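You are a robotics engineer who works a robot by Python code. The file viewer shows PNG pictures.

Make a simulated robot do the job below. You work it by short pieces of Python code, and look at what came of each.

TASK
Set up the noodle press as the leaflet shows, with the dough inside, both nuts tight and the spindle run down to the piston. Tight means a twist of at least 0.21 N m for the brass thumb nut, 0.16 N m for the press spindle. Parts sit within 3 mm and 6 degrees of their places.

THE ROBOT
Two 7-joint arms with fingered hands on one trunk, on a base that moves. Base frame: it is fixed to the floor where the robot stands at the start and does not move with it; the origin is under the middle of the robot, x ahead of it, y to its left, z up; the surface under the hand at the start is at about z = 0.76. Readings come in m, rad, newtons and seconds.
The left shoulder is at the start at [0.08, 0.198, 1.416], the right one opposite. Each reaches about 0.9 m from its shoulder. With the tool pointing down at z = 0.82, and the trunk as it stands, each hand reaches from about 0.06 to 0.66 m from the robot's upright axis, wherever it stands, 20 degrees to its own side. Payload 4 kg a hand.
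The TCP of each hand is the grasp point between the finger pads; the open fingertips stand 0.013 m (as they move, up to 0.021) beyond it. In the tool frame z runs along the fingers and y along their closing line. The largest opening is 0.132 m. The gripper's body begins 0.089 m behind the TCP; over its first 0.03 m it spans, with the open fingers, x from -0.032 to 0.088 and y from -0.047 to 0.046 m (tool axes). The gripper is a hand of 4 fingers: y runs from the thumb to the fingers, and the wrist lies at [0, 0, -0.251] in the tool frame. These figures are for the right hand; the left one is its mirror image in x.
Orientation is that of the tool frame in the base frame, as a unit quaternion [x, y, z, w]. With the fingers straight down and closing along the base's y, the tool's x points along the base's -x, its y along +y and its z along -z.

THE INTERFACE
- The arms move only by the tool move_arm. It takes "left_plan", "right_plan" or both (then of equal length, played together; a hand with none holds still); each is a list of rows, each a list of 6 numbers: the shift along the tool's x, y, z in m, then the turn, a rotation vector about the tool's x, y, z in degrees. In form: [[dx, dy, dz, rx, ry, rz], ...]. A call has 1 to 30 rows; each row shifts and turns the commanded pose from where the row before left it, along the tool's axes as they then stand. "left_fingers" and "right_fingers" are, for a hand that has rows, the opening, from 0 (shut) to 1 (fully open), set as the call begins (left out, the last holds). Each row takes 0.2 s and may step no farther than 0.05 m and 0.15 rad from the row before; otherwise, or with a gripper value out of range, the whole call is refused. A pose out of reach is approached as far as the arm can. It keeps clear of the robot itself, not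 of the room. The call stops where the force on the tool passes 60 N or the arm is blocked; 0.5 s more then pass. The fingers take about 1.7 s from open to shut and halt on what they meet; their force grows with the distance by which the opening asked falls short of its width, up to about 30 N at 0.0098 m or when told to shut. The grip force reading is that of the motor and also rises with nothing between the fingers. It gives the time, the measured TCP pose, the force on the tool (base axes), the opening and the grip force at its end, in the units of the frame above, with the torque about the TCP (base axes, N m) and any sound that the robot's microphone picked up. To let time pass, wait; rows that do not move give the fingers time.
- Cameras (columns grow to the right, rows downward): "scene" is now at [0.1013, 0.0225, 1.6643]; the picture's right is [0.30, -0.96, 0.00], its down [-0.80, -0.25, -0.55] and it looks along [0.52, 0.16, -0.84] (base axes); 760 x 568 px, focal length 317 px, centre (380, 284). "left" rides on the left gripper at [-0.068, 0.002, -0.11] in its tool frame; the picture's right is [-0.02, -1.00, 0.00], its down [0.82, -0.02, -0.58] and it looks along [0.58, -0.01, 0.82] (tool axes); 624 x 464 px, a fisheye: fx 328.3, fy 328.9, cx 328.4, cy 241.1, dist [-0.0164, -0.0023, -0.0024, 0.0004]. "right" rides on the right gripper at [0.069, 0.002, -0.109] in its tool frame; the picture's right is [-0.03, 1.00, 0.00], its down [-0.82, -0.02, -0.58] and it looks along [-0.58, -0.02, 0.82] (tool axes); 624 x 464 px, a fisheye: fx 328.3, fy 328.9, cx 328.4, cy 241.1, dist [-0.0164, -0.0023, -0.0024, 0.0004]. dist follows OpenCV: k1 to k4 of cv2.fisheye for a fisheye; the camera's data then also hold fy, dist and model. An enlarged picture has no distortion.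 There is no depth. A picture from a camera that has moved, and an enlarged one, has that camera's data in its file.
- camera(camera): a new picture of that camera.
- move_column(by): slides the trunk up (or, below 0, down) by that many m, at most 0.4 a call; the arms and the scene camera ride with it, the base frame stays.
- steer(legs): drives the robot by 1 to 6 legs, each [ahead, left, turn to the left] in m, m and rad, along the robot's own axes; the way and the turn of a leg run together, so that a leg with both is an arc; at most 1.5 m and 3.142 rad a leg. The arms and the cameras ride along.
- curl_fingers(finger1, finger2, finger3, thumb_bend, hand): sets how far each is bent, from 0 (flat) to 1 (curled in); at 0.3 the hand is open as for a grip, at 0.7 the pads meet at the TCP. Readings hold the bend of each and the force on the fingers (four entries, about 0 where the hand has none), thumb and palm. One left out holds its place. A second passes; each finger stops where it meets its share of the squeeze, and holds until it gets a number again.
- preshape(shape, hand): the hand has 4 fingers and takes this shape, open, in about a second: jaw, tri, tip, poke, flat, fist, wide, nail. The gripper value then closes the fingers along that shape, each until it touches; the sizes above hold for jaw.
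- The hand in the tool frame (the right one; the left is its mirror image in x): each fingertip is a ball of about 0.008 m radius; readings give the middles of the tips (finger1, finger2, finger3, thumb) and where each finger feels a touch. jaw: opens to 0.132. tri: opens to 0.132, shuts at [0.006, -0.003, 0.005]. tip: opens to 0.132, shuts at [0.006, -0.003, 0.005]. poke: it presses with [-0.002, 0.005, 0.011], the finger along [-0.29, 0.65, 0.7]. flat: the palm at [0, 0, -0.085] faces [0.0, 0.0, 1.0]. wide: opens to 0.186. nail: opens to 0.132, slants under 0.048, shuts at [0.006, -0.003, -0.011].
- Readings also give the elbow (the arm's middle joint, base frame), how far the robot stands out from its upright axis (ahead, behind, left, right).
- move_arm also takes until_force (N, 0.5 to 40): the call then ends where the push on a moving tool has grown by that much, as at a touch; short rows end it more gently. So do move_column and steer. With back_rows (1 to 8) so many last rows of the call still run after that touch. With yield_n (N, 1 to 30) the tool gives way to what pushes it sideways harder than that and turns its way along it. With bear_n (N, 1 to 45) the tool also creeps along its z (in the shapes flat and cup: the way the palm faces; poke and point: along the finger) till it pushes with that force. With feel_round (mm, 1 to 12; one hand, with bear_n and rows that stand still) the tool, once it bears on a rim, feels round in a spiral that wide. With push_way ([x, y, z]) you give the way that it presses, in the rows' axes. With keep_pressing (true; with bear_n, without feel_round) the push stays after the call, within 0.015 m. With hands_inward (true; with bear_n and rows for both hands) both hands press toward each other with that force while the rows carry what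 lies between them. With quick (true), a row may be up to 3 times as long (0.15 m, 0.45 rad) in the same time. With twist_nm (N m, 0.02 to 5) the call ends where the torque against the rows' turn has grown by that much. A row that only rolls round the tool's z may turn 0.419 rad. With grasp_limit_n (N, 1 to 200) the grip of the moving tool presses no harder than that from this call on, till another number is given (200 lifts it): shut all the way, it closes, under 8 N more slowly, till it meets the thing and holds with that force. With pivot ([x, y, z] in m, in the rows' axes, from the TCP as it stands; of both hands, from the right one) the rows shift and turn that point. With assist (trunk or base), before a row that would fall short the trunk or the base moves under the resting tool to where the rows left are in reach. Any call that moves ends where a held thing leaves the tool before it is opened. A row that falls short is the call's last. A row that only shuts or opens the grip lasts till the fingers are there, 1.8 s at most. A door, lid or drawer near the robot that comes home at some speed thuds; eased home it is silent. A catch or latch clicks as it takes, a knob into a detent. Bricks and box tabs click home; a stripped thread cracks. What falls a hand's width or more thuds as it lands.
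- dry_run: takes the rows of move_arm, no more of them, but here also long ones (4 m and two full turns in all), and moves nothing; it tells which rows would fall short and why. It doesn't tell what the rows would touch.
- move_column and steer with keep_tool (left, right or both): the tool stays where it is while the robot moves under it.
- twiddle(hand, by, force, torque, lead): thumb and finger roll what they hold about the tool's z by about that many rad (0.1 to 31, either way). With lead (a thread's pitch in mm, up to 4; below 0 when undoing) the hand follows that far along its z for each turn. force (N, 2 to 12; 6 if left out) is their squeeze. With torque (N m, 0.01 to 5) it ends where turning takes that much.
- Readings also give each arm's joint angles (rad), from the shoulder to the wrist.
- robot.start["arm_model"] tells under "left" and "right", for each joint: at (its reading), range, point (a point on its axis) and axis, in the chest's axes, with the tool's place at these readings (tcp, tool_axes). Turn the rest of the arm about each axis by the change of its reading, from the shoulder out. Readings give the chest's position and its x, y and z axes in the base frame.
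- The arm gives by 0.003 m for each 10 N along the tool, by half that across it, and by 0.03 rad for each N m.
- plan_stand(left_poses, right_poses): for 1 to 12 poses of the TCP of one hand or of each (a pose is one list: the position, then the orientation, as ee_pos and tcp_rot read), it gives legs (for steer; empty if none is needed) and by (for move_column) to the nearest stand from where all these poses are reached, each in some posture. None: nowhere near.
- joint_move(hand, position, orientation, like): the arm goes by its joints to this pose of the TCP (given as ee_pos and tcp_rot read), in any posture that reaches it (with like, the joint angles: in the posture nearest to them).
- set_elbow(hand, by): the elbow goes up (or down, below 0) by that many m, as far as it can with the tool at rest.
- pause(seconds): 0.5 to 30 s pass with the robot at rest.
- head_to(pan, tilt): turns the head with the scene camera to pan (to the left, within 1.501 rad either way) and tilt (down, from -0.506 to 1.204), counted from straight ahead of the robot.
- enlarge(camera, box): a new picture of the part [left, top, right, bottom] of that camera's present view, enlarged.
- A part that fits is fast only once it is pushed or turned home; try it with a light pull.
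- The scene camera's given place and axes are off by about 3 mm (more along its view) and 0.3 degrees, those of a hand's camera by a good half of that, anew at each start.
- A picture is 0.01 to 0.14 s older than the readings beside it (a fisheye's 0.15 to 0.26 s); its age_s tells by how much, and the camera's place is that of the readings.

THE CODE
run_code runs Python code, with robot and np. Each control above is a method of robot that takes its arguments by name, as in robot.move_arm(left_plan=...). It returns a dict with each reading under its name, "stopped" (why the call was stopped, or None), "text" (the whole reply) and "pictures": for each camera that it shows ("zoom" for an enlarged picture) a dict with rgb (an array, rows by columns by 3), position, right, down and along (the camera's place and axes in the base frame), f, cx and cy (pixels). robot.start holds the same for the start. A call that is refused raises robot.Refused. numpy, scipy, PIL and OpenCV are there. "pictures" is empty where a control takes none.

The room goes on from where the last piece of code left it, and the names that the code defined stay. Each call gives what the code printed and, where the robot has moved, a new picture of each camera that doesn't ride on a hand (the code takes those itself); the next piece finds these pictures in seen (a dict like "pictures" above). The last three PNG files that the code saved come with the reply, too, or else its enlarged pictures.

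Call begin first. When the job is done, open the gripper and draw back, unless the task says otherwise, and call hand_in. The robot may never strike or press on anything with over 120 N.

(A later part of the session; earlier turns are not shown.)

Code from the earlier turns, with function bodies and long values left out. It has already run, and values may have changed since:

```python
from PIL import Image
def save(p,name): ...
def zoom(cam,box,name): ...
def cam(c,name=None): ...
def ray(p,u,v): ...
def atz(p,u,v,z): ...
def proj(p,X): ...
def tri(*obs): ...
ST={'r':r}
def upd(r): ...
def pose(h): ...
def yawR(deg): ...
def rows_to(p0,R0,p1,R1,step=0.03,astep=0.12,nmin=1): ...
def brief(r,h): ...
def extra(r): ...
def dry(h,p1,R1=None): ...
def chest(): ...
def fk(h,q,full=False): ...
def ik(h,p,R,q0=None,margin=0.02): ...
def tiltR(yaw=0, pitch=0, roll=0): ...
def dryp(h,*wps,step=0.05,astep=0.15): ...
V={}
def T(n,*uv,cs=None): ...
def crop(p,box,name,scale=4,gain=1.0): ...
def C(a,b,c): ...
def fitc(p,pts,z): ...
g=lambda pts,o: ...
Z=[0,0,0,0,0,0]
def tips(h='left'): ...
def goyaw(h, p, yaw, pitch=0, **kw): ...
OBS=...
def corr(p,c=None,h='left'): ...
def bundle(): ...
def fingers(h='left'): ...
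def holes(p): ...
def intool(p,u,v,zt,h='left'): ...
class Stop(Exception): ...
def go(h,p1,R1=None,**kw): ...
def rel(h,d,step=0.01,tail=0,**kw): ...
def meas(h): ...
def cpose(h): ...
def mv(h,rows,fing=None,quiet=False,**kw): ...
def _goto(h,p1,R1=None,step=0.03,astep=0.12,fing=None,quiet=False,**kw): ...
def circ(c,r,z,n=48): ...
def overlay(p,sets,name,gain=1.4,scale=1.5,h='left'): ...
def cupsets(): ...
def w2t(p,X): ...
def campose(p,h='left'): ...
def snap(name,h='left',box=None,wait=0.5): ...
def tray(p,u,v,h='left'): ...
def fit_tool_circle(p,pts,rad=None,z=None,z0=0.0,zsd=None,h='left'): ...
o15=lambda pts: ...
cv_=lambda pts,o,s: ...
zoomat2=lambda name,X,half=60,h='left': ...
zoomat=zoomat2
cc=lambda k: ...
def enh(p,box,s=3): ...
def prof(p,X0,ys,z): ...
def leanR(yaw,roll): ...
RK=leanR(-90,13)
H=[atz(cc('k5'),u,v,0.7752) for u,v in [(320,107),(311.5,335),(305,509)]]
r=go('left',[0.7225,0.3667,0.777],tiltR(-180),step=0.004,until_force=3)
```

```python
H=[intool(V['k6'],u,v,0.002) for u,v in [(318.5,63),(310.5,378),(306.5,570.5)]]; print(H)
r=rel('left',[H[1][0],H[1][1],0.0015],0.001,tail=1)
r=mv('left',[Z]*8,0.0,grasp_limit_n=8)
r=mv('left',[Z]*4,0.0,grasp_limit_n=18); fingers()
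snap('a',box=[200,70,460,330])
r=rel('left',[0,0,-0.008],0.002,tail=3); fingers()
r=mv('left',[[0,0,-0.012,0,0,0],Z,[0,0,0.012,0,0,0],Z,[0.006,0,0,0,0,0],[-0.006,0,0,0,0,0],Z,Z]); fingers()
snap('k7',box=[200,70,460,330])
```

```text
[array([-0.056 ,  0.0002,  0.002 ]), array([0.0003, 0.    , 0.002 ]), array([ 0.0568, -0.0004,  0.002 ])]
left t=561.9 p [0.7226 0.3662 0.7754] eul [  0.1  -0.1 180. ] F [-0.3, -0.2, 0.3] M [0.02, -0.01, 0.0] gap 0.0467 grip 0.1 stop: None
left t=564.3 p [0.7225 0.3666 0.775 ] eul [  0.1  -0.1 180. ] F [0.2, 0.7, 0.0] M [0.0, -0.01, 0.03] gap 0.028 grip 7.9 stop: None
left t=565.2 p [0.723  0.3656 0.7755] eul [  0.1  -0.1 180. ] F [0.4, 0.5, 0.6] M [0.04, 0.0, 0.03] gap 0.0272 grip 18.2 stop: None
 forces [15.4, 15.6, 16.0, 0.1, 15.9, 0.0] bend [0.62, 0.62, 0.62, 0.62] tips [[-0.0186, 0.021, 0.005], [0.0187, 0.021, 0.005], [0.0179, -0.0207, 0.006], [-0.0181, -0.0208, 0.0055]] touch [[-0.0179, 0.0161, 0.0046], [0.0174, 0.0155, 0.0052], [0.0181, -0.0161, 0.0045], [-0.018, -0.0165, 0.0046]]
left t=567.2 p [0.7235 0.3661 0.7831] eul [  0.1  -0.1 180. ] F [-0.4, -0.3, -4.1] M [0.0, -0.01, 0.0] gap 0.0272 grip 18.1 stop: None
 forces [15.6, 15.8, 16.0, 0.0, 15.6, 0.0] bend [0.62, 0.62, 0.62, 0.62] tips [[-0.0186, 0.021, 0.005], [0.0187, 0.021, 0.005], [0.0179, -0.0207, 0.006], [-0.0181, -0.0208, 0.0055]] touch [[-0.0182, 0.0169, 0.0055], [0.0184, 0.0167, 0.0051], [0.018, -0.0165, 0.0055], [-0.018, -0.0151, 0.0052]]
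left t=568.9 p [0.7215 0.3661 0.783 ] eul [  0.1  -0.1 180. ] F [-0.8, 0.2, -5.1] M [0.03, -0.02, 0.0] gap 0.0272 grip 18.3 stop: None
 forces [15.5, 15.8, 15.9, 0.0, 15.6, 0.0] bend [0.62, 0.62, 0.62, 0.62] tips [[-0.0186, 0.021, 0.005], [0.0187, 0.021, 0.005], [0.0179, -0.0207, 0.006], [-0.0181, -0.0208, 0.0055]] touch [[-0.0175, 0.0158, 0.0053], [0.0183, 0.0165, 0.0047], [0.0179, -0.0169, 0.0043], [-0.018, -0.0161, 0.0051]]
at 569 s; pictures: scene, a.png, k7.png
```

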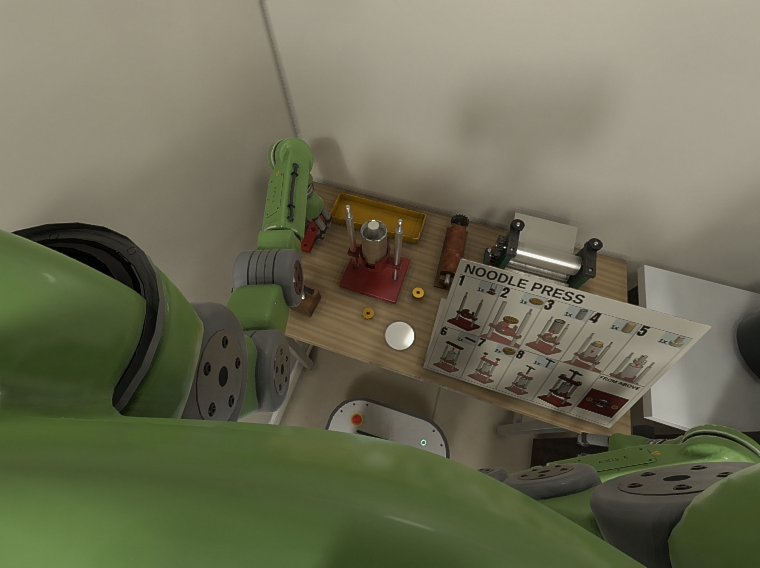

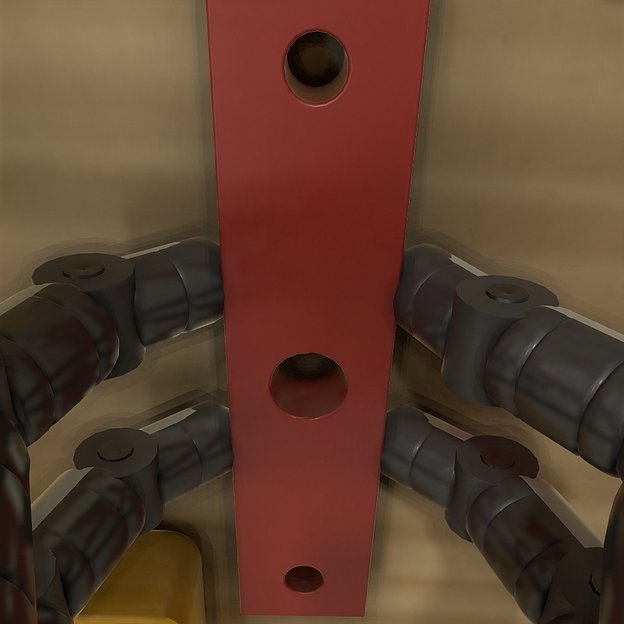

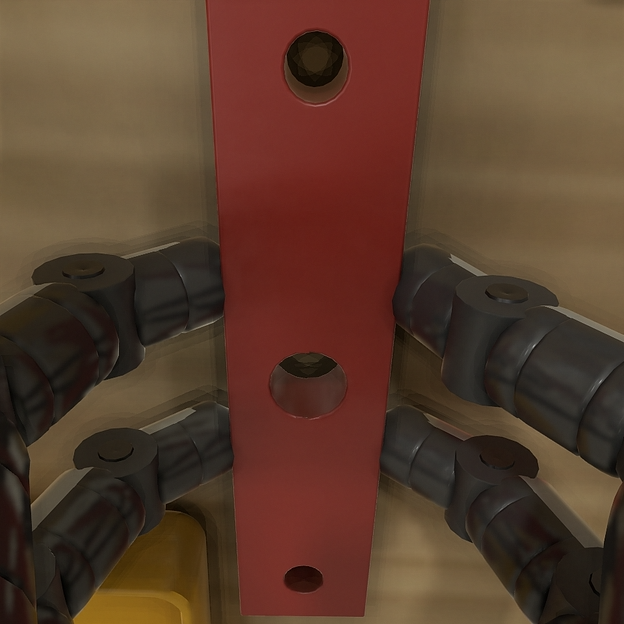

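```python
r=go('left',[0.722,0.355,0.915],tiltR(-180),step=0.008)
r=upd(robot.move_column(by=0.14)); brief(r,'left'); brief(r,'right'); extra(r); print(r['chest position'],r['trunk travel left (down, up)'])
YB=-91.9
W=[([0.70,0.30,1.055],tiltR(-140)),([0.675,0.16,1.055],tiltR(YB)),([0.675,0.1552,1.04],tiltR(YB)),([0.646,0.1552,1.04],tiltR(YB)),([0.646,0.1552,0.995],tiltR(YB))]
assert dryp('left',*W)
assert r['left_ee_pos'][2]>1.045
for w in W[:2]: r=go('left',*w,step=0.01,astep=0.08)
r=go('left',*W[2],step=0.004,until_force=3); ST['yawleft']=YB
fingers(); snap('m1',box=[200,70,460,330]); print(V['m1']['tcp'][0])
```

```text
left t=573.3 p [0.7214 0.3538 0.9143] eul [  0.1  -0.1 179.9] F [-0.5, 0.1, -5.1] M [0.02, -0.01, -0.01] gap 0.0272 grip 18.6 stop: None
left t=575.5 p [0.7219 0.3537 1.0538] eul [  0.1  -0.1 179.9] F [-0.4, 0.0, -3.9] M [0.01, 0.01, -0.04] gap 0.0272 grip 17.6 stop: None
right t=575.5 p [ 0.362  -0.4047  0.9453] eul [-0.  -0.1  0.3] F [-0.2, 0.3, 0.4] M [0.01, 0.0, 0.02] gap 0.0402 grip 0.1 stop: None
[0.1651, 0.0005, 1.4205] [-0.834, 0.006]
14 every row is in reach
left t=577.8 p [0.6999 0.2982 1.0548] eul [  -0.2    0.4 -140. ] F [0.6, 0.2, -5.0] M [0.04, 0.01, -0.01] gap 0.0272 grip 18.1 stop: None
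left t=581.2 p [0.6741 0.1578 1.054 ] eul [  0.1   0.1 -91.9] F [0.5, -0.3, -5.1] M [-0.03, 0.02, -0.02] gap 0.0274 grip 18.3 stop: None
left t=583.0 p [0.675  0.1563 1.0395] eul [  0.    0.  -92.1] F [0.8, 0.2, -5.1] M [0.04, 0.04, 0.01] gap 0.0274 grip 18.2 stop: None
 forces [16.9, 15.2, 14.9, 0.1, 17.4, 0.1] bend [0.62, 0.62, 0.62, 0.62] tips [[-0.0186, 0.021, 0.005], [0.0187, 0.021, 0.005], [0.0179, -0.0207, 0.006], [-0.0181, -0.0208, 0.0055]] touch [[-0.0179, 0.0155, 0.0053], [0.0174, 0.015, 0.0056], [0.0182, -0.0152, 0.005], [-0.0183, -0.0161, 0.0059]]
[0.6749 0.1567 1.039 ]
at 584 s; pictures: scene, m1.png
```

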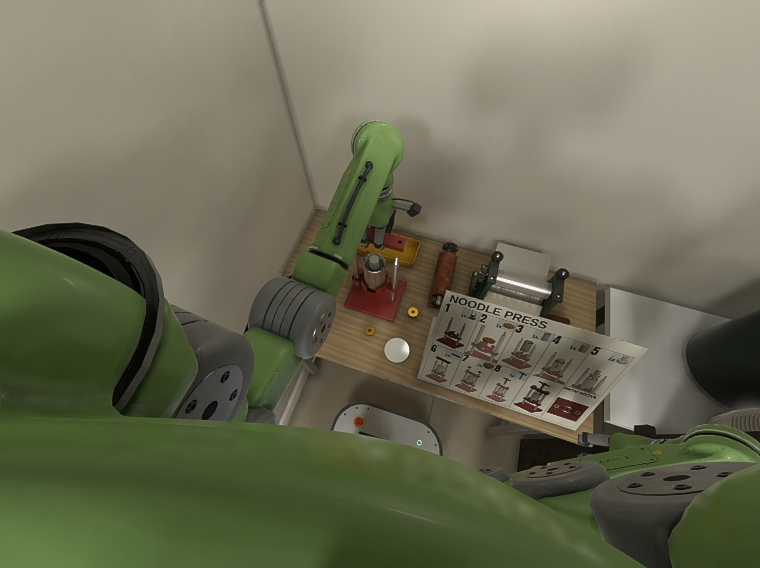

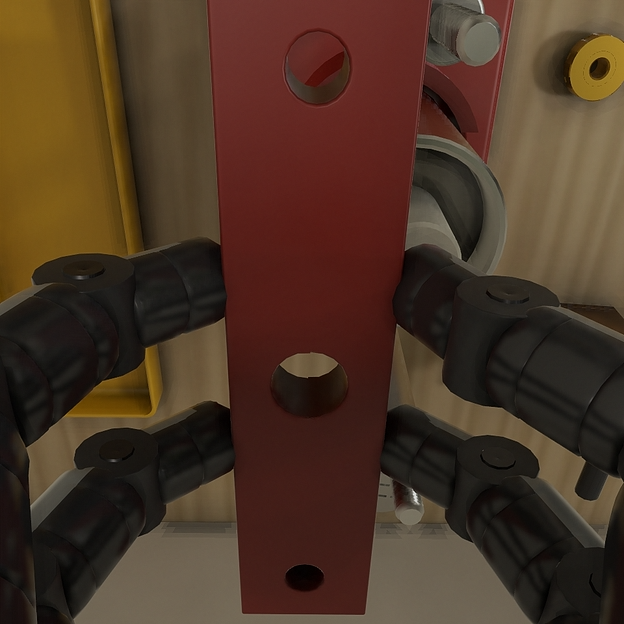

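```python
crop(V['m1'],[420,0,540,90],'a.png',6,1.5); crop(V['m1'],[270,480,450,620],'b.png',5,2.5)
for z in (0.0,0.001):
    A=intool(V['m1'],317.5,67,z);B=intool(V['m1'],304.5,577.5,z);print('holes',A,B,np.linalg.norm(A-B),np.degrees(np.arctan2(*(B-A)[[1,0]])))
for z in (0.018,0.019,0.02):
    A=intool(V['m1'],481.5,41,z);B=intool(V['m1'],411,514,z);print('studs',A,B,np.linalg.norm(A-B),np.degrees(np.arctan2(*(B-A)[[1,0]])))
```

```text
holes [-0.0557  0.0004  0.    ] [0.0571 0.0001 0.    ] 0.11279846424510079 -0.15435945377488616
holes [-0.0556  0.0004  0.001 ] [0.0582 0.0001 0.001 ] 0.11380573944833319 -0.15435945377488622
studs [-0.0579 -0.0278  0.018 ] [ 0.0521 -0.0281  0.018 ] 0.11003529145223778 -0.17016351156397294
studs [-0.0578 -0.028   0.019 ] [ 0.053  -0.0284  0.019 ] 0.11088182252474407 -0.1701635115639731
studs [-0.0578 -0.0283  0.02  ] [ 0.054  -0.0286  0.02  ] 0.11172835359725039 -0.17016351156397147
at 584 s; pictures: a.png, b.png
```

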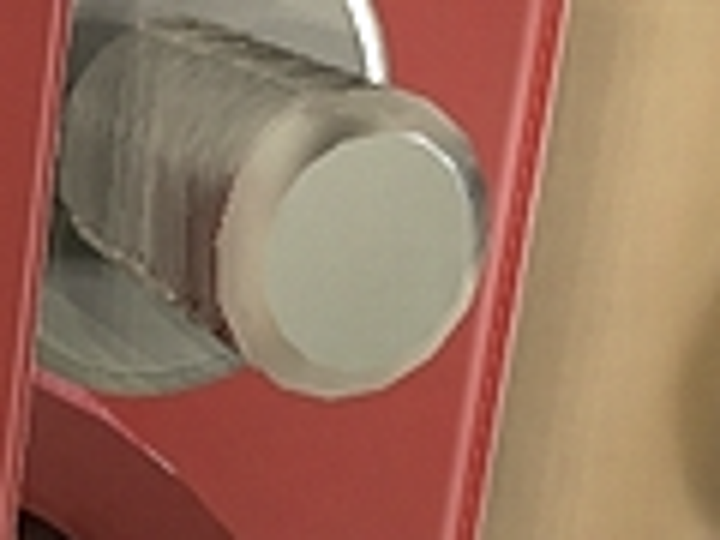

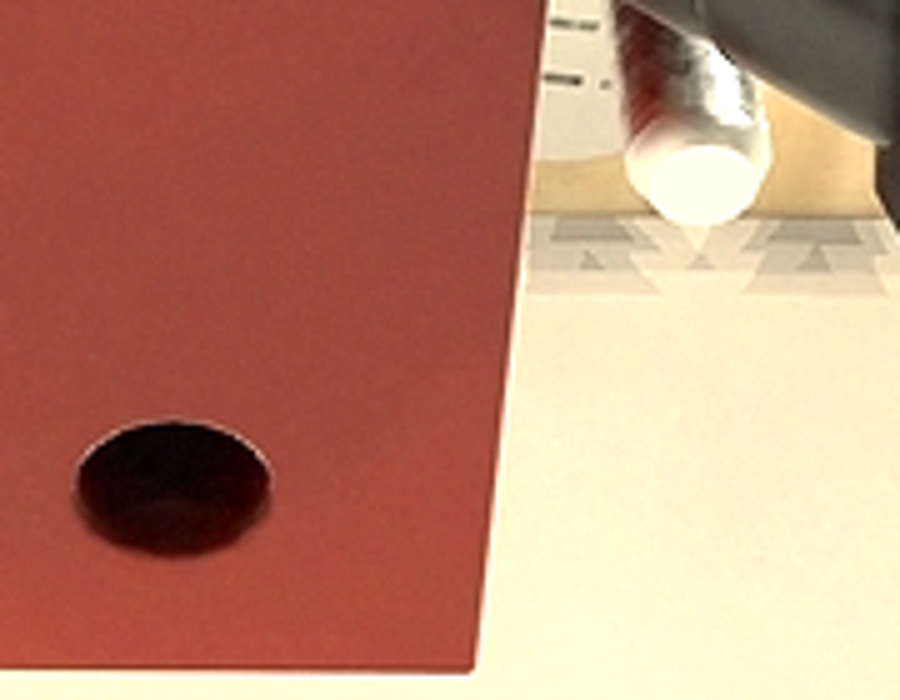

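```python
r=rel('left',[-0.0022,-0.0287,0.0],0.003,until_force=3,tail=0); assert not r['stopped']
r=rel('left',[0,0,0.003],0.001,until_force=3,tail=0)
snap('m2',box=[280,60,390,170]); print(V['m2']['tcp'][0])
```

```text
left t=585.9 p [0.6467 0.1548 1.0386] eul [  0.2   0.  -92.1] F [0.3, 0.0, -4.5] M [0.01, 0.02, 0.0] gap 0.0274 grip 18.0 stop: None
left t=587.0 p [0.6446 0.1551 1.0355] eul [  0.    0.  -92.1] F [-0.7, 0.1, -5.6] M [0.02, 0.03, 0.0] gap 0.0274 grip 17.9 stop: None
[0.6461 0.1547 1.0355]
at 588 s; pictures: scene, m2.png
```

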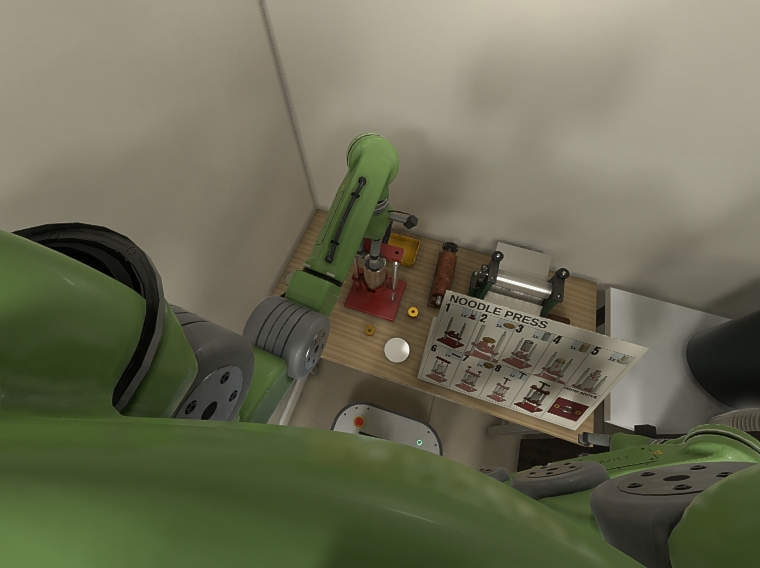

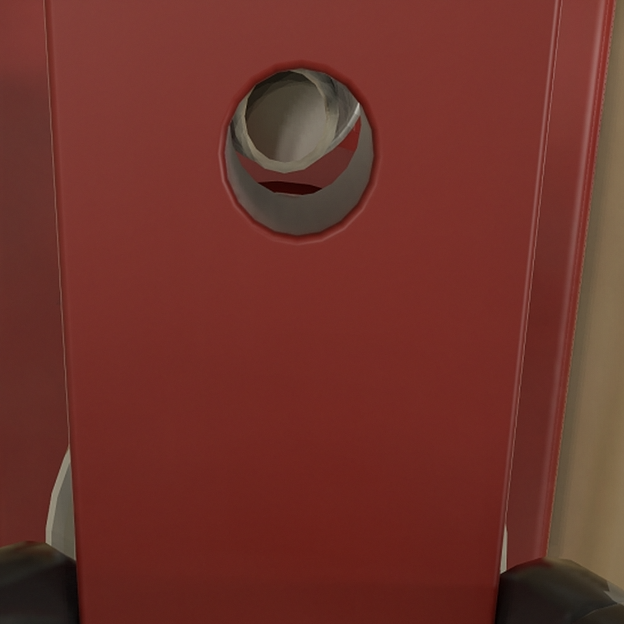

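```python
hole=intool(V['m2'],299,152,0.0); st=intool(V['m2'],286,117,0.0165); print(hole,st)
o=st[:2]-hole[:2]
r=rel('left',[o[0],o[1],0.0],0.001,tail=2)
snap('m3',box=[280,60,390,170])
r=rel('left',[0,0,0.012],0.001,until_force=3)
snap('m4',box=[280,60,390,170])
```

```text
[-0.0556  0.0004  0.    ] [-0.0557  0.0011  0.0165]
left t=588.2 p [0.6457 0.1538 1.0376] eul [  0.    0.  -92.1] F [-0.1, -0.3, -3.8] M [-0.03, -0.01, 0.0] gap 0.0274 grip 17.9 stop: None
left t=591.5 p [0.6464 0.1534 1.0231] eul [  0.    0.  -92.1] F [0.3, 0.3, -5.0] M [0.0, 0.03, -0.01] gap 0.0274 grip 17.7 stop: None
at 592 s; pictures: scene, m3.png, m4.png
```

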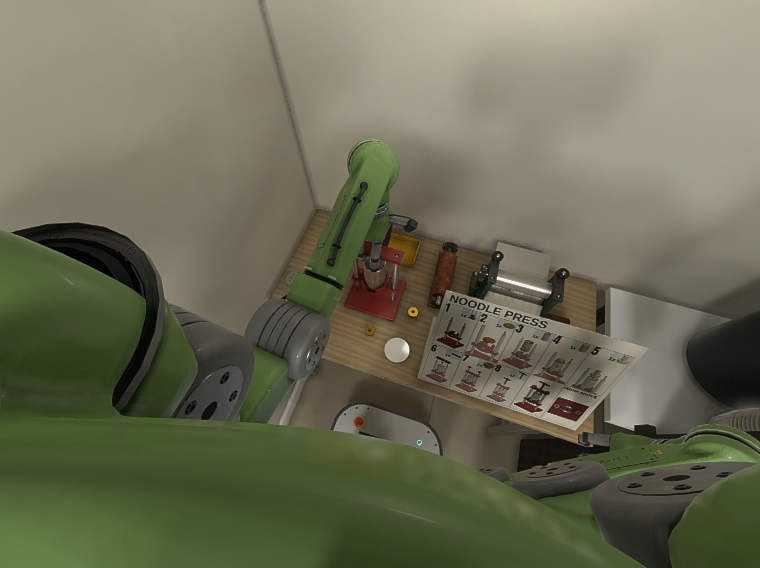

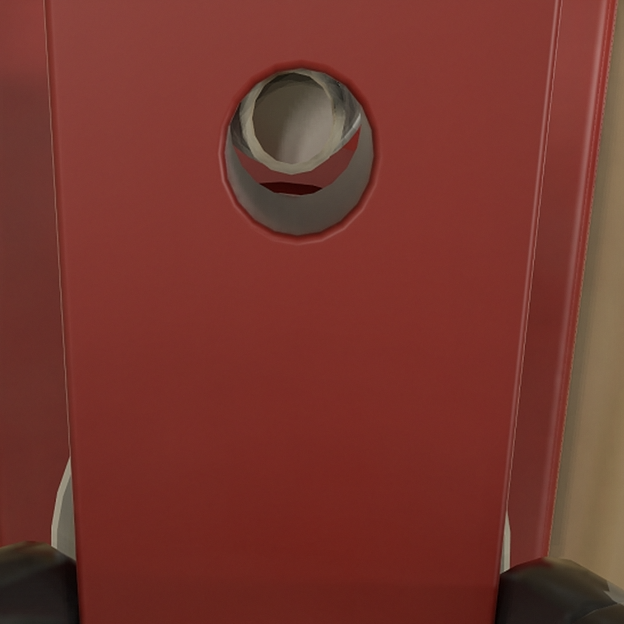

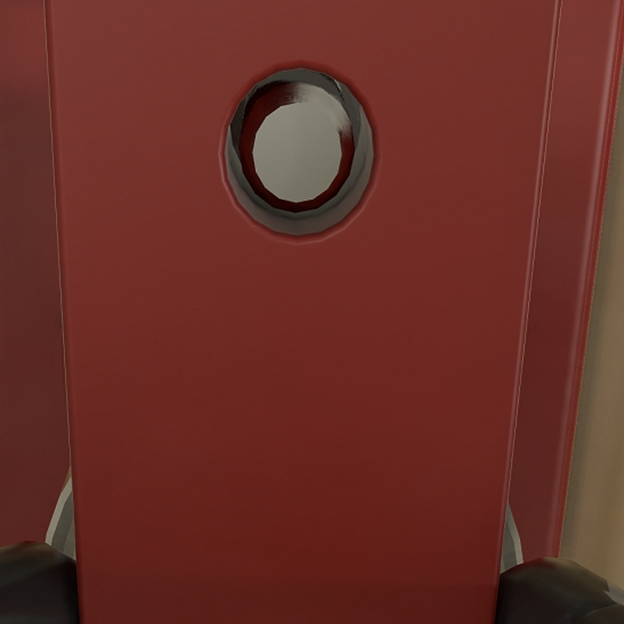

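```python
r=rel('left',[0,0,0.029],0.001,until_force=5)
r=upd(robot.pause(seconds=1)); brief(r,'left')
snap('m5',box=[200,70,460,330]); print(V['m5']['tcp'][0])
```

```text
left t=597.7 p [0.6459 0.1526 1.0013] eul [  0.1   0.1 -92.1] F [-0.8, 0.3, -3.9] M [0.02, 0.02, -0.03] gap 0.0279 grip 18.2 stop: stopped in row 26 (left hand): the force on the tool changed by as much as was asked; the commanded pose now lies on the row's line, as far along as the tool got
   > stopped in row 26 (left hand): the force on the tool changed by as much as was asked; the commanded pose now lies on the row's line, as far along as the tool got
left t=598.7 p [0.646  0.1527 1.0013] eul [  0.1   0.1 -92.1] F [0.6, 0.0, -4.4] M [0.04, 0.0, 0.0] gap 0.0279 grip 18.4 stop: None
[0.6466 0.1528 1.0014]
at 599 s; pictures: scene, m5.png
```

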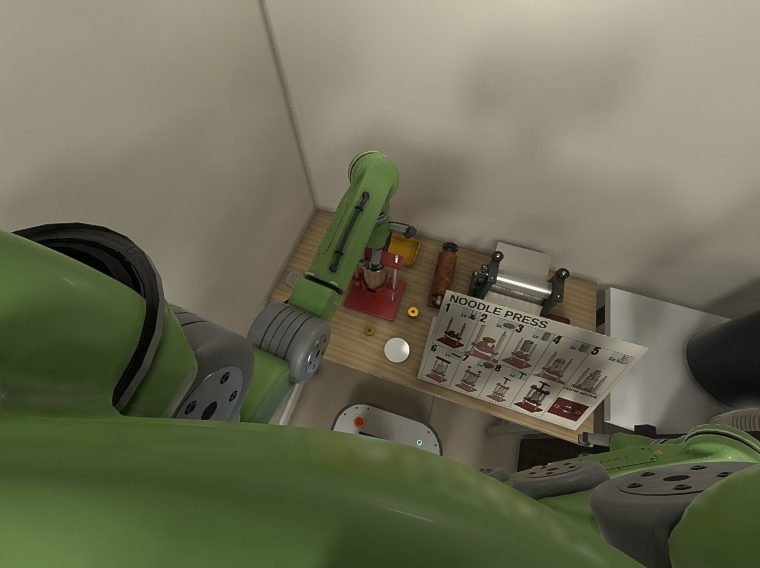

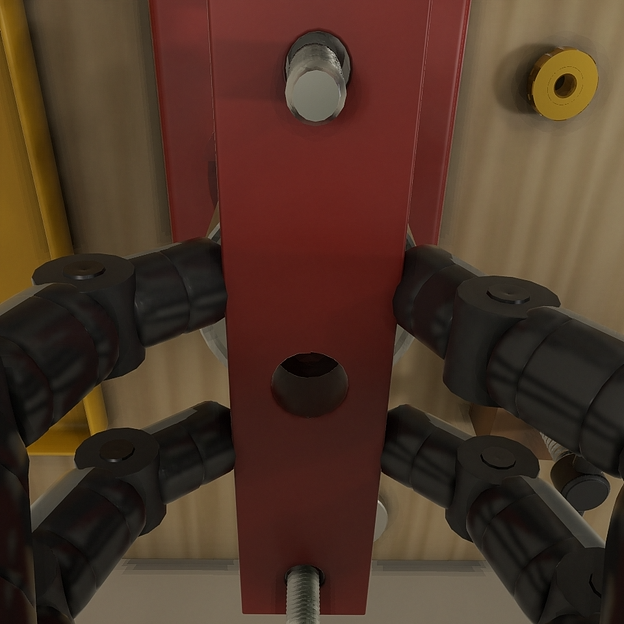

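```python
r=rel('left',[0,0,0.0012],0.0006,tail=3)
r=mv('left',[Z]*5,0.36); fingers()
snap('m6',box=[200,70,460,330])
r=go('left',[0.646,0.154,1.055],tiltR(YB),step=0.006,until_force=4)
snap('m7',box=[200,30,460,290]); print(V['m7']['tcp'][0])
N1=np.array([0.5275,0.1374]);N2=np.array([0.6199,0.0296])
W=[([0.56,0.14,1.04],tiltR(-130)),([0.53,0.138,0.90],tiltR(-180)),([0.5275,0.1374,0.77],tiltR(-180))]
dryp('left',*W)
```

```text
left t=600.4 p [0.6466 0.1532 1.0025] eul [  0.2   0.  -92.1] F [1.8, -0.7, 0.8] M [0.01, 0.0, -0.01] gap 0.028 grip 17.9 stop: None
left t=603.2 p [0.6456 0.1545 1.0025] eul [  0.2   0.  -92.1] F [-0.6, -0.3, -0.1] M [-0.03, 0.02, 0.02] gap 0.0477 grip 0.0 stop: None
 forces [0.1, 0.0, 0.0, 0.0, 0.1, 0.0] bend [0.56, 0.56, 0.55, 0.55] tips [[-0.0179, 0.031, 0.0045], [0.0173, 0.0319, 0.004], [0.0181, -0.0313, 0.006], [-0.018, -0.032, 0.0049]] touch None
left t=606.4 p [0.6464 0.1547 1.0542] eul [  0.1  -0.1 -91.6] F [-0.4, 0.6, 0.5] M [-0.07, 0.03, 0.03] gap 0.0477 grip 0.1 stop: None
[0.6454 0.1552 1.0521]
14 every row is in reach
at 607 s; pictures: scene, m6.png, m7.png
```

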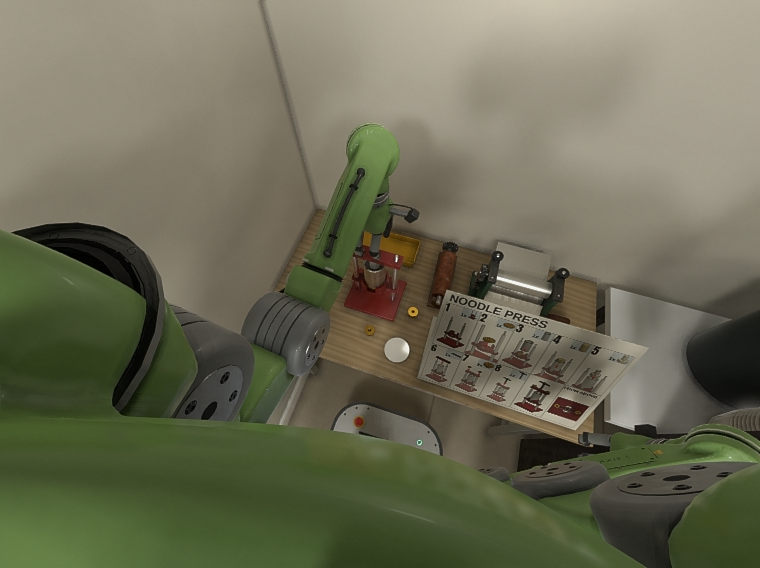

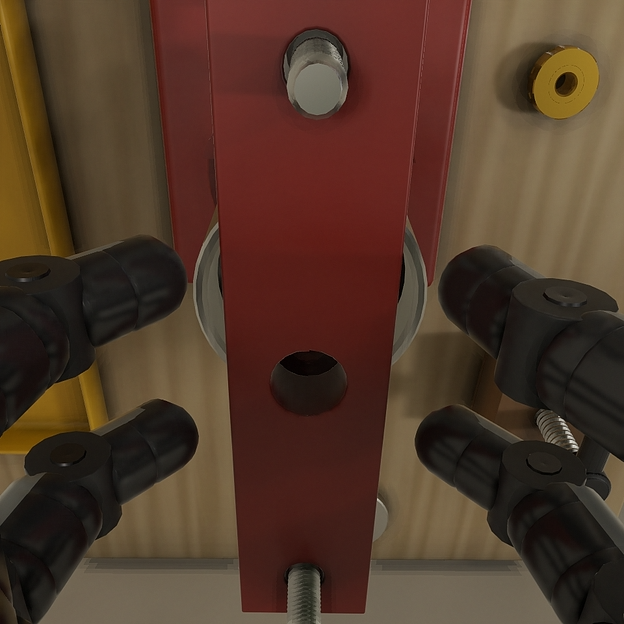

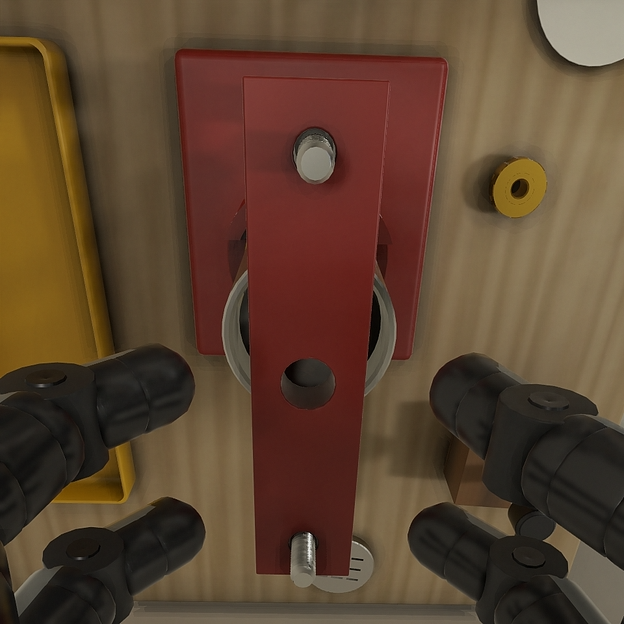

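```python
r=go('left',*W[0],step=0.015); r=go('left',[0.525,0.138,0.95],tiltR(-180),step=0.015); r=go('left',[0.49,0.138,0.85],tiltR(-180),step=0.012,until_force=4); ST['yawleft']=-180
zoomat('n1',[*N1,0.77],45); zoomat('n2',[*N2,0.77],40)
r=go('left',[*N1,0.81],tiltR(-180),step=0.008,until_force=4)
zoomat('n3',[*N1,0.77],60);
Image.fromarray(np.hstack([V[k]['rgb'] for k in ('n1','n2','n3')]).astype('uint8')).save('a.png')
```

```text
left t=608.8 p [0.5599 0.1383 1.0394] eul [  -0.3    0.2 -129.8] F [0.9, 1.1, -0.4] M [-0.02, 0.01, 0.01] gap 0.0477 grip 0.1 stop: None
left t=610.8 p [0.5251 0.1383 0.9486] eul [  -0.2   -0.2 -180. ] F [-0.5, 0.9, -0.1] M [-0.03, 0.0, 0.01] gap 0.0477 grip 0.1 stop: None
left t=616.2 p [0.4903 0.1377 0.85  ] eul [ -0.5   0.3 180. ] F [0.4, -0.3, -0.4] M [-0.02, 0.04, -0.02] gap 0.0477 grip 0.2 stop: None
left t=619.7 p [0.5279 0.1363 0.8094] eul [   0.     0.1 -179.9] F [-0.6, -0.8, -0.1] M [0.0, 0.02, -0.01] gap 0.0477 grip 0.0 stop: None
at 620 s; pictures: scene, tmp.png, n3.png, a.png
```

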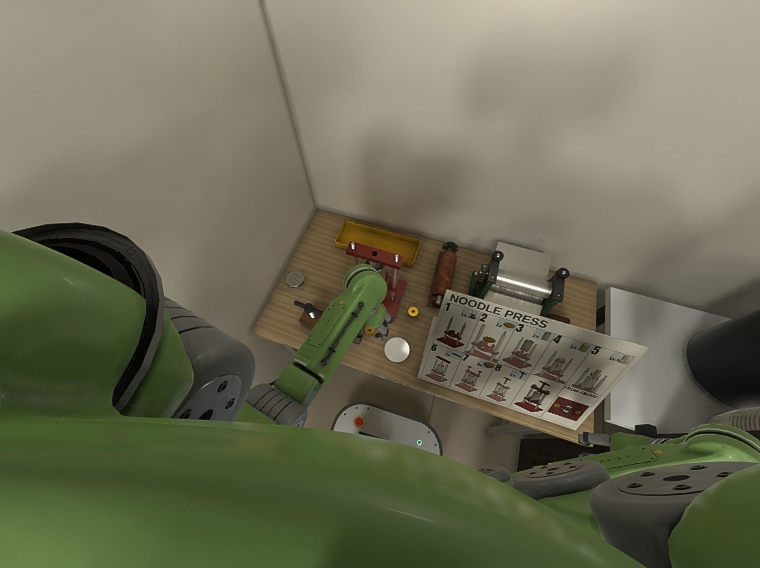

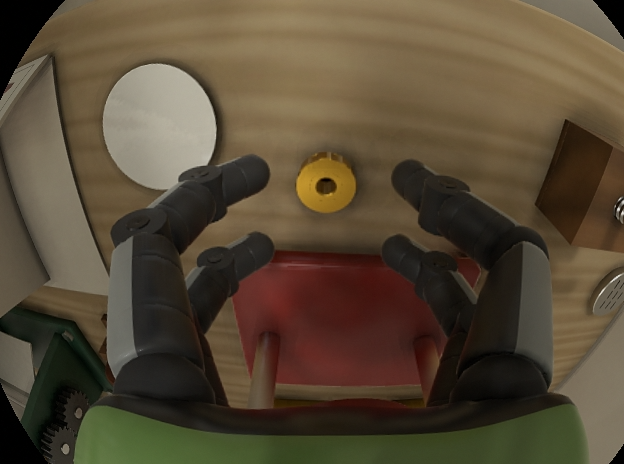

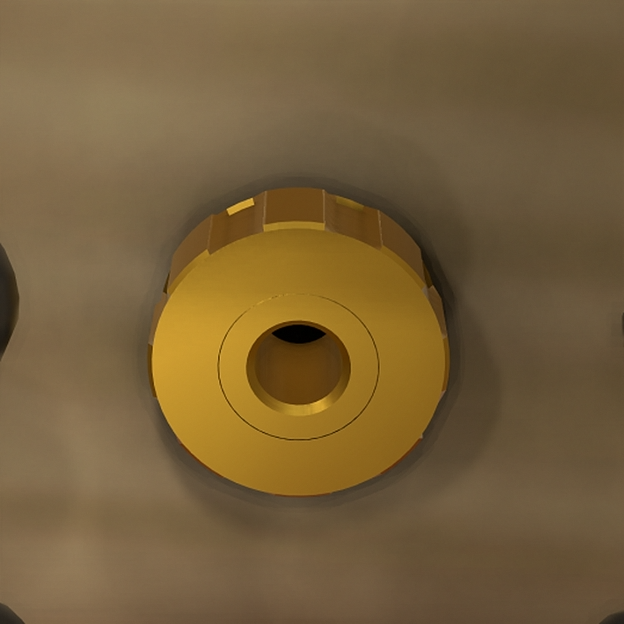

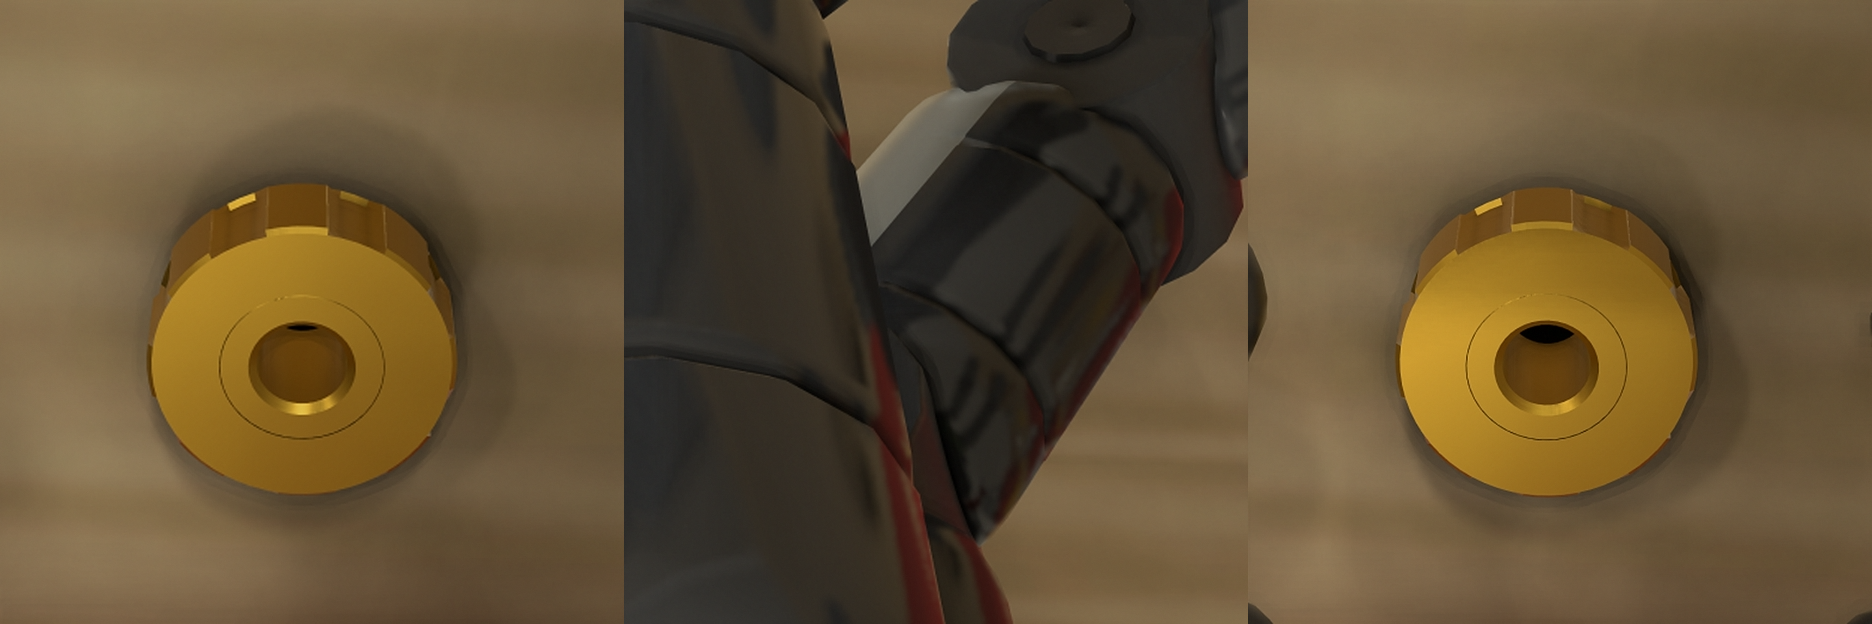

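```python
X,e=tri((cc('n1'),302,368),(cc('n3'),298.5,368),(cc('c1'),347,483.5),(cc('c3'),345.5,481.5),(cc('c2'),351,564.5),(cc('m5'),565,86),(cc('e2'),446,332)); print(X,e)
p=V['n3']; zt=p['tcp'][0][2]-X[2]
top=fit_tool_circle(p,[(152.5,365),(444,365),(296,229),(300,494)],z=zt); print(top, zt)
print('hole',fit_tool_circle(p,[(246,368),(351,368),(298,320),(298,415)],z=zt))
c=top[0]
for nm,(u,v),rad in (('rim bottom',(295,187),-0.0148),('rim top',(295,221),-0.0148),('hole bottom',(299,344),0.0042)):
    o,d=tray(p,u,v); t=(c[0]+rad-o[0])/d[0]; print(nm,(o+d*t)[2]-zt)
print('nut2',tri(*[(cc(k),u,v) for k,u,v in OBS['nut2']],(cc('e2'),439,114),(cc('e1'),248,83)))
```

```text
[0.5283 0.1364 0.777 ] [1.2, 1.22, 1.55, 0.51, 1.09, 0.83, 0.25]
(array([0.0004, 0.0016, 0.0334]), np.float64(0.014443860645517146), np.float64(3.682440027087154e-05)) 0.033446612884246996
hole (array([0.0003, 0.0016, 0.0334]), np.float64(0.005198830713309752), np.float64(2.1740581584679848e-05))
rim bottom 0.010186328377529752
rim top 0.0009932465325289963
hole bottom 0.014648412520450682
nut2 (array([0.6201, 0.0297, 0.7739]), [0.52, 0.28, 0.15, 0.19, 0.84])
at 620 s; pictures: none, as the robot has not moved
```

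```python
r=rel('left',[c[0],c[1],0.018],0.004,fing=0.27,until_force=3); assert not r['stopped']
snap('n4',box=[270,140,390,260]); print(V['n4']['tcp'][0])
```

```text
left t=621.6 p [0.5279 0.1355 0.79  ] eul [   0.     0.1 -179.9] F [0.5, -0.4, 0.4] M [-0.02, 0.0, 0.02] gap 0.0345 grip 0.0 stop: None
[0.529  0.1356 0.7908]
at 622 s; pictures: scene, n4.png
```

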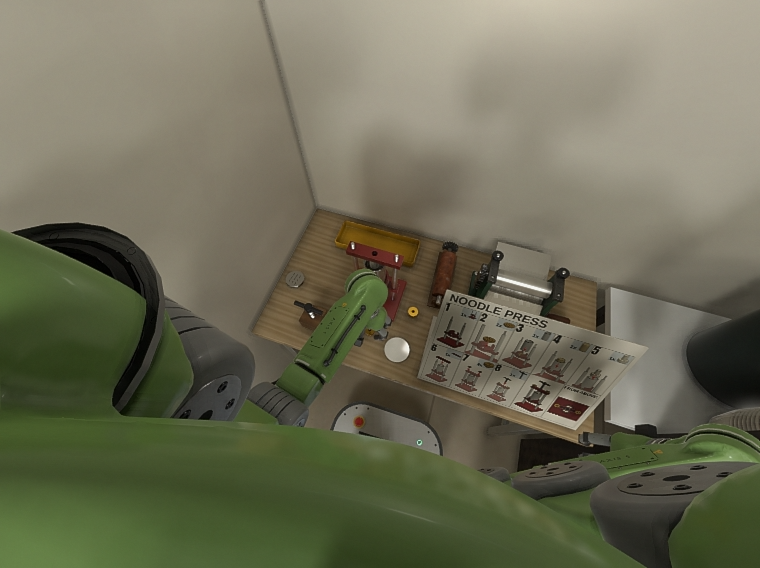

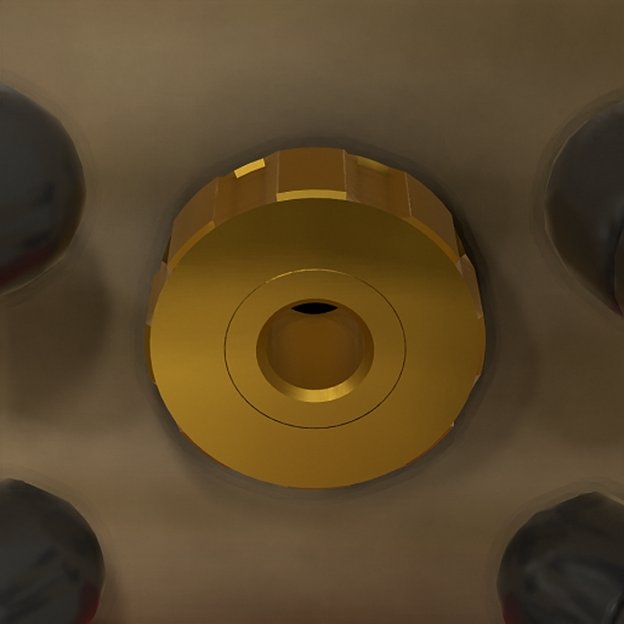

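```python
t=fit_tool_circle(V['n4'],[(150,345),(485,345),(313,198),(317,488)],0.0144,z=0.014,zsd=0.001); print(t)
c=t[0]
r=rel('left',[c[0],c[1],c[2]-0.001],0.002,until_force=3)
r=mv('left',[Z]*10,0.0,grasp_limit_n=4); fingers()
r=mv('left',[Z]*4,0.0,grasp_limit_n=9); fingers()
snap('a',box=[260,160,400,300])
r=rel('left',[0,0,-0.006],0.002,tail=2); fingers()
snap('n5',box=[260,160,400,300])
```

```text
(array([-0.0006, -0.0006,  0.013 ]), 0.0144, np.float64(0.00020168790831993563))
left t=624.0 p [0.5283 0.1362 0.7797] eul [   0.     0.2 -179.9] F [0.3, -0.6, 0.3] M [0.0, 0.0, -0.01] gap 0.0345 grip 0.0 stop: None
left t=627.1 p [0.5281 0.1363 0.7796] eul [   0.     0.2 -180. ] F [-0.1, -0.1, -0.1] M [0.01, 0.01, 0.01] gap 0.0011 grip 3.4 stop: None
 forces [2.1, 4.9, 2.5, 0.0, 5.0, 0.0] bend [0.69, 0.7, 0.7, 0.7] tips [[-0.0178, 0.0102, 0.0041], [0.0185, 0.0078, 0.0048], [0.0179, -0.0072, 0.0046], [-0.019, -0.0059, 0.0045]] touch [[-0.0128, 0.0081, 0.0043], [0.0133, 0.0053, 0.0045], [0.0135, -0.0053, 0.0036], [-0.015, -0.0033, 0.0046]]
left t=628.0 p [0.5281 0.1363 0.7796] eul [   0.     0.2 -180. ] F [0.5, 0.2, 0.3] M [0.01, 0.0, 0.02] gap 0.0 grip 7.8 stop: None
 forces [5.5, 9.4, 5.8, 0.0, 9.4, 0.1] bend [0.7, 0.71, 0.71, 0.7] tips [[-0.0184, 0.0094, 0.0034], [0.0173, 0.0072, 0.0046], [0.0174, -0.0062, 0.0044], [-0.0188, -0.0043, 0.0045]] touch [[-0.0147, 0.0055, 0.004], [0.0135, 0.0043, 0.005], [0.0155, -0.0017, 0.0042], [-0.0151, -0.0012, 0.0053]]
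left t=629.9 p [0.5274 0.1367 0.7844] eul [   0.     0.2 -179.9] F [0.1, -1.4, -0.9] M [0.0, -0.04, -0.01] gap 0.0 grip 8.8 stop: None
 forces [7.8, 8.7, 6.8, 0.0, 11.9, 0.0] bend [0.7, 0.71, 0.72, 0.7] tips [[-0.0184, 0.0094, 0.0034], [0.0181, 0.0055, 0.0041], [0.0183, -0.0046, 0.0043], [-0.0187, -0.0029, 0.0036]] touch [[-0.0157, 0.0049, 0.0039], [0.0135, 0.0027, 0.0043], [0.0131, -0.002, 0.0038], [-0.0157, -0.0013, 0.0046]]
at 630 s; pictures: scene, a.png, n5.png
```

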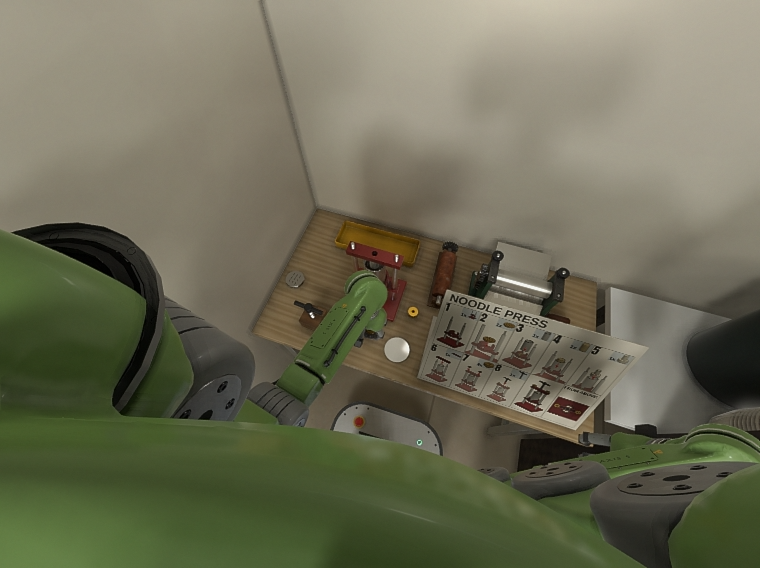

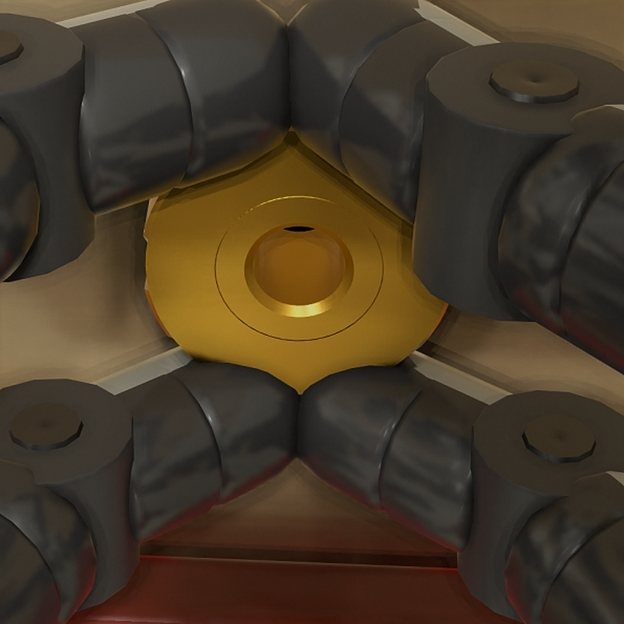

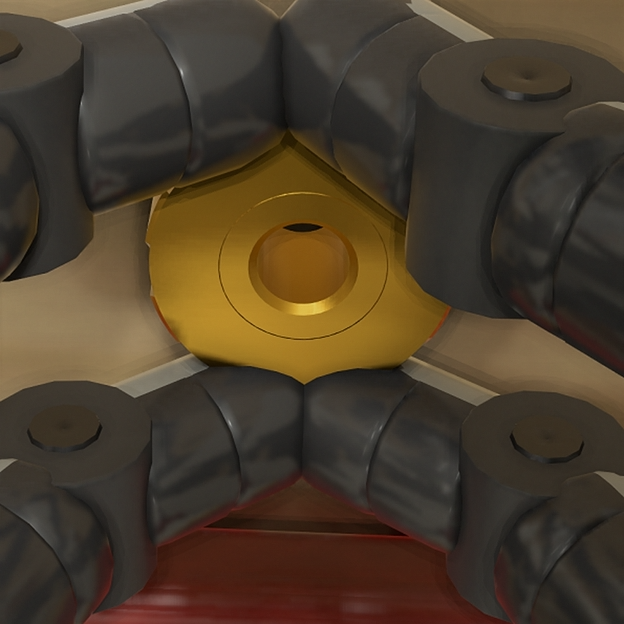

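```python
print(fit_tool_circle(V['n5'],[(218.5,265),(387,265),(303,192),(303,339)],0.008,z0=0.003))
print(fit_tool_circle(V['n4'],[(224.5,348),(406,348),(315,269),(315,428)],z=0.013))
r=rel('left',[0,0,0.0062],0.002,tail=1)
r=mv('left',[Z]*4,0.25)
r=rel('left',[0,0,0.008],0.001,until_force=2.5); fingers()
snap('n6',box=[260,160,400,300]); print(V['n6']['tcp'][0])
```

```text
(array([-0.001 ,  0.0008,  0.0013]), 0.008, np.float64(7.876214567309643e-05))
(array([-0.0006, -0.0004,  0.013 ]), np.float64(0.007900955851306245), np.float64(1.5528085989501006e-05))
left t=631.5 p [0.5269 0.1368 0.779 ] eul [   0.     0.2 -179.9] F [-1.0, 0.4, -0.5] M [0.03, 0.01, -0.01] gap 0.0 grip 9.1 stop: None
left t=633.1 p [0.5276 0.1378 0.7782] eul [   0.     0.2 -180. ] F [0.0, 0.5, 0.1] M [-0.06, 0.02, 0.02] gap 0.0331 grip 0.0 stop: None
left t=635.1 p [0.5274 0.1363 0.7747] eul [   0.     0.1 -179.9] F [0.6, 0.3, 0.7] M [-0.02, 0.01, 0.01] gap 0.0333 grip 0.0 stop: stopped in row 7 (left hand): the force on the tool changed by as much as was asked; the commanded pose now lies on the row's line, as far along as the tool got
   > stopped in row 7 (left hand): the force on the tool changed by as much as was asked; the commanded pose now lies on the row's line, as far along as the tool got
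 forces [0.8, 0.1, 0.0, 0.0, 0.1, 0.1] bend [0.6, 0.6, 0.6, 0.6] tips [[-0.0183, 0.0247, 0.005], [0.0184, 0.0246, 0.0052], [0.0176, -0.025, 0.0054], [-0.0183, -0.025, 0.0056]] touch [[-0.0197, 0.0247, 0.0148], None, None, None]
[0.5288 0.1359 0.7734]
at 636 s; pictures: scene, n6.png
```

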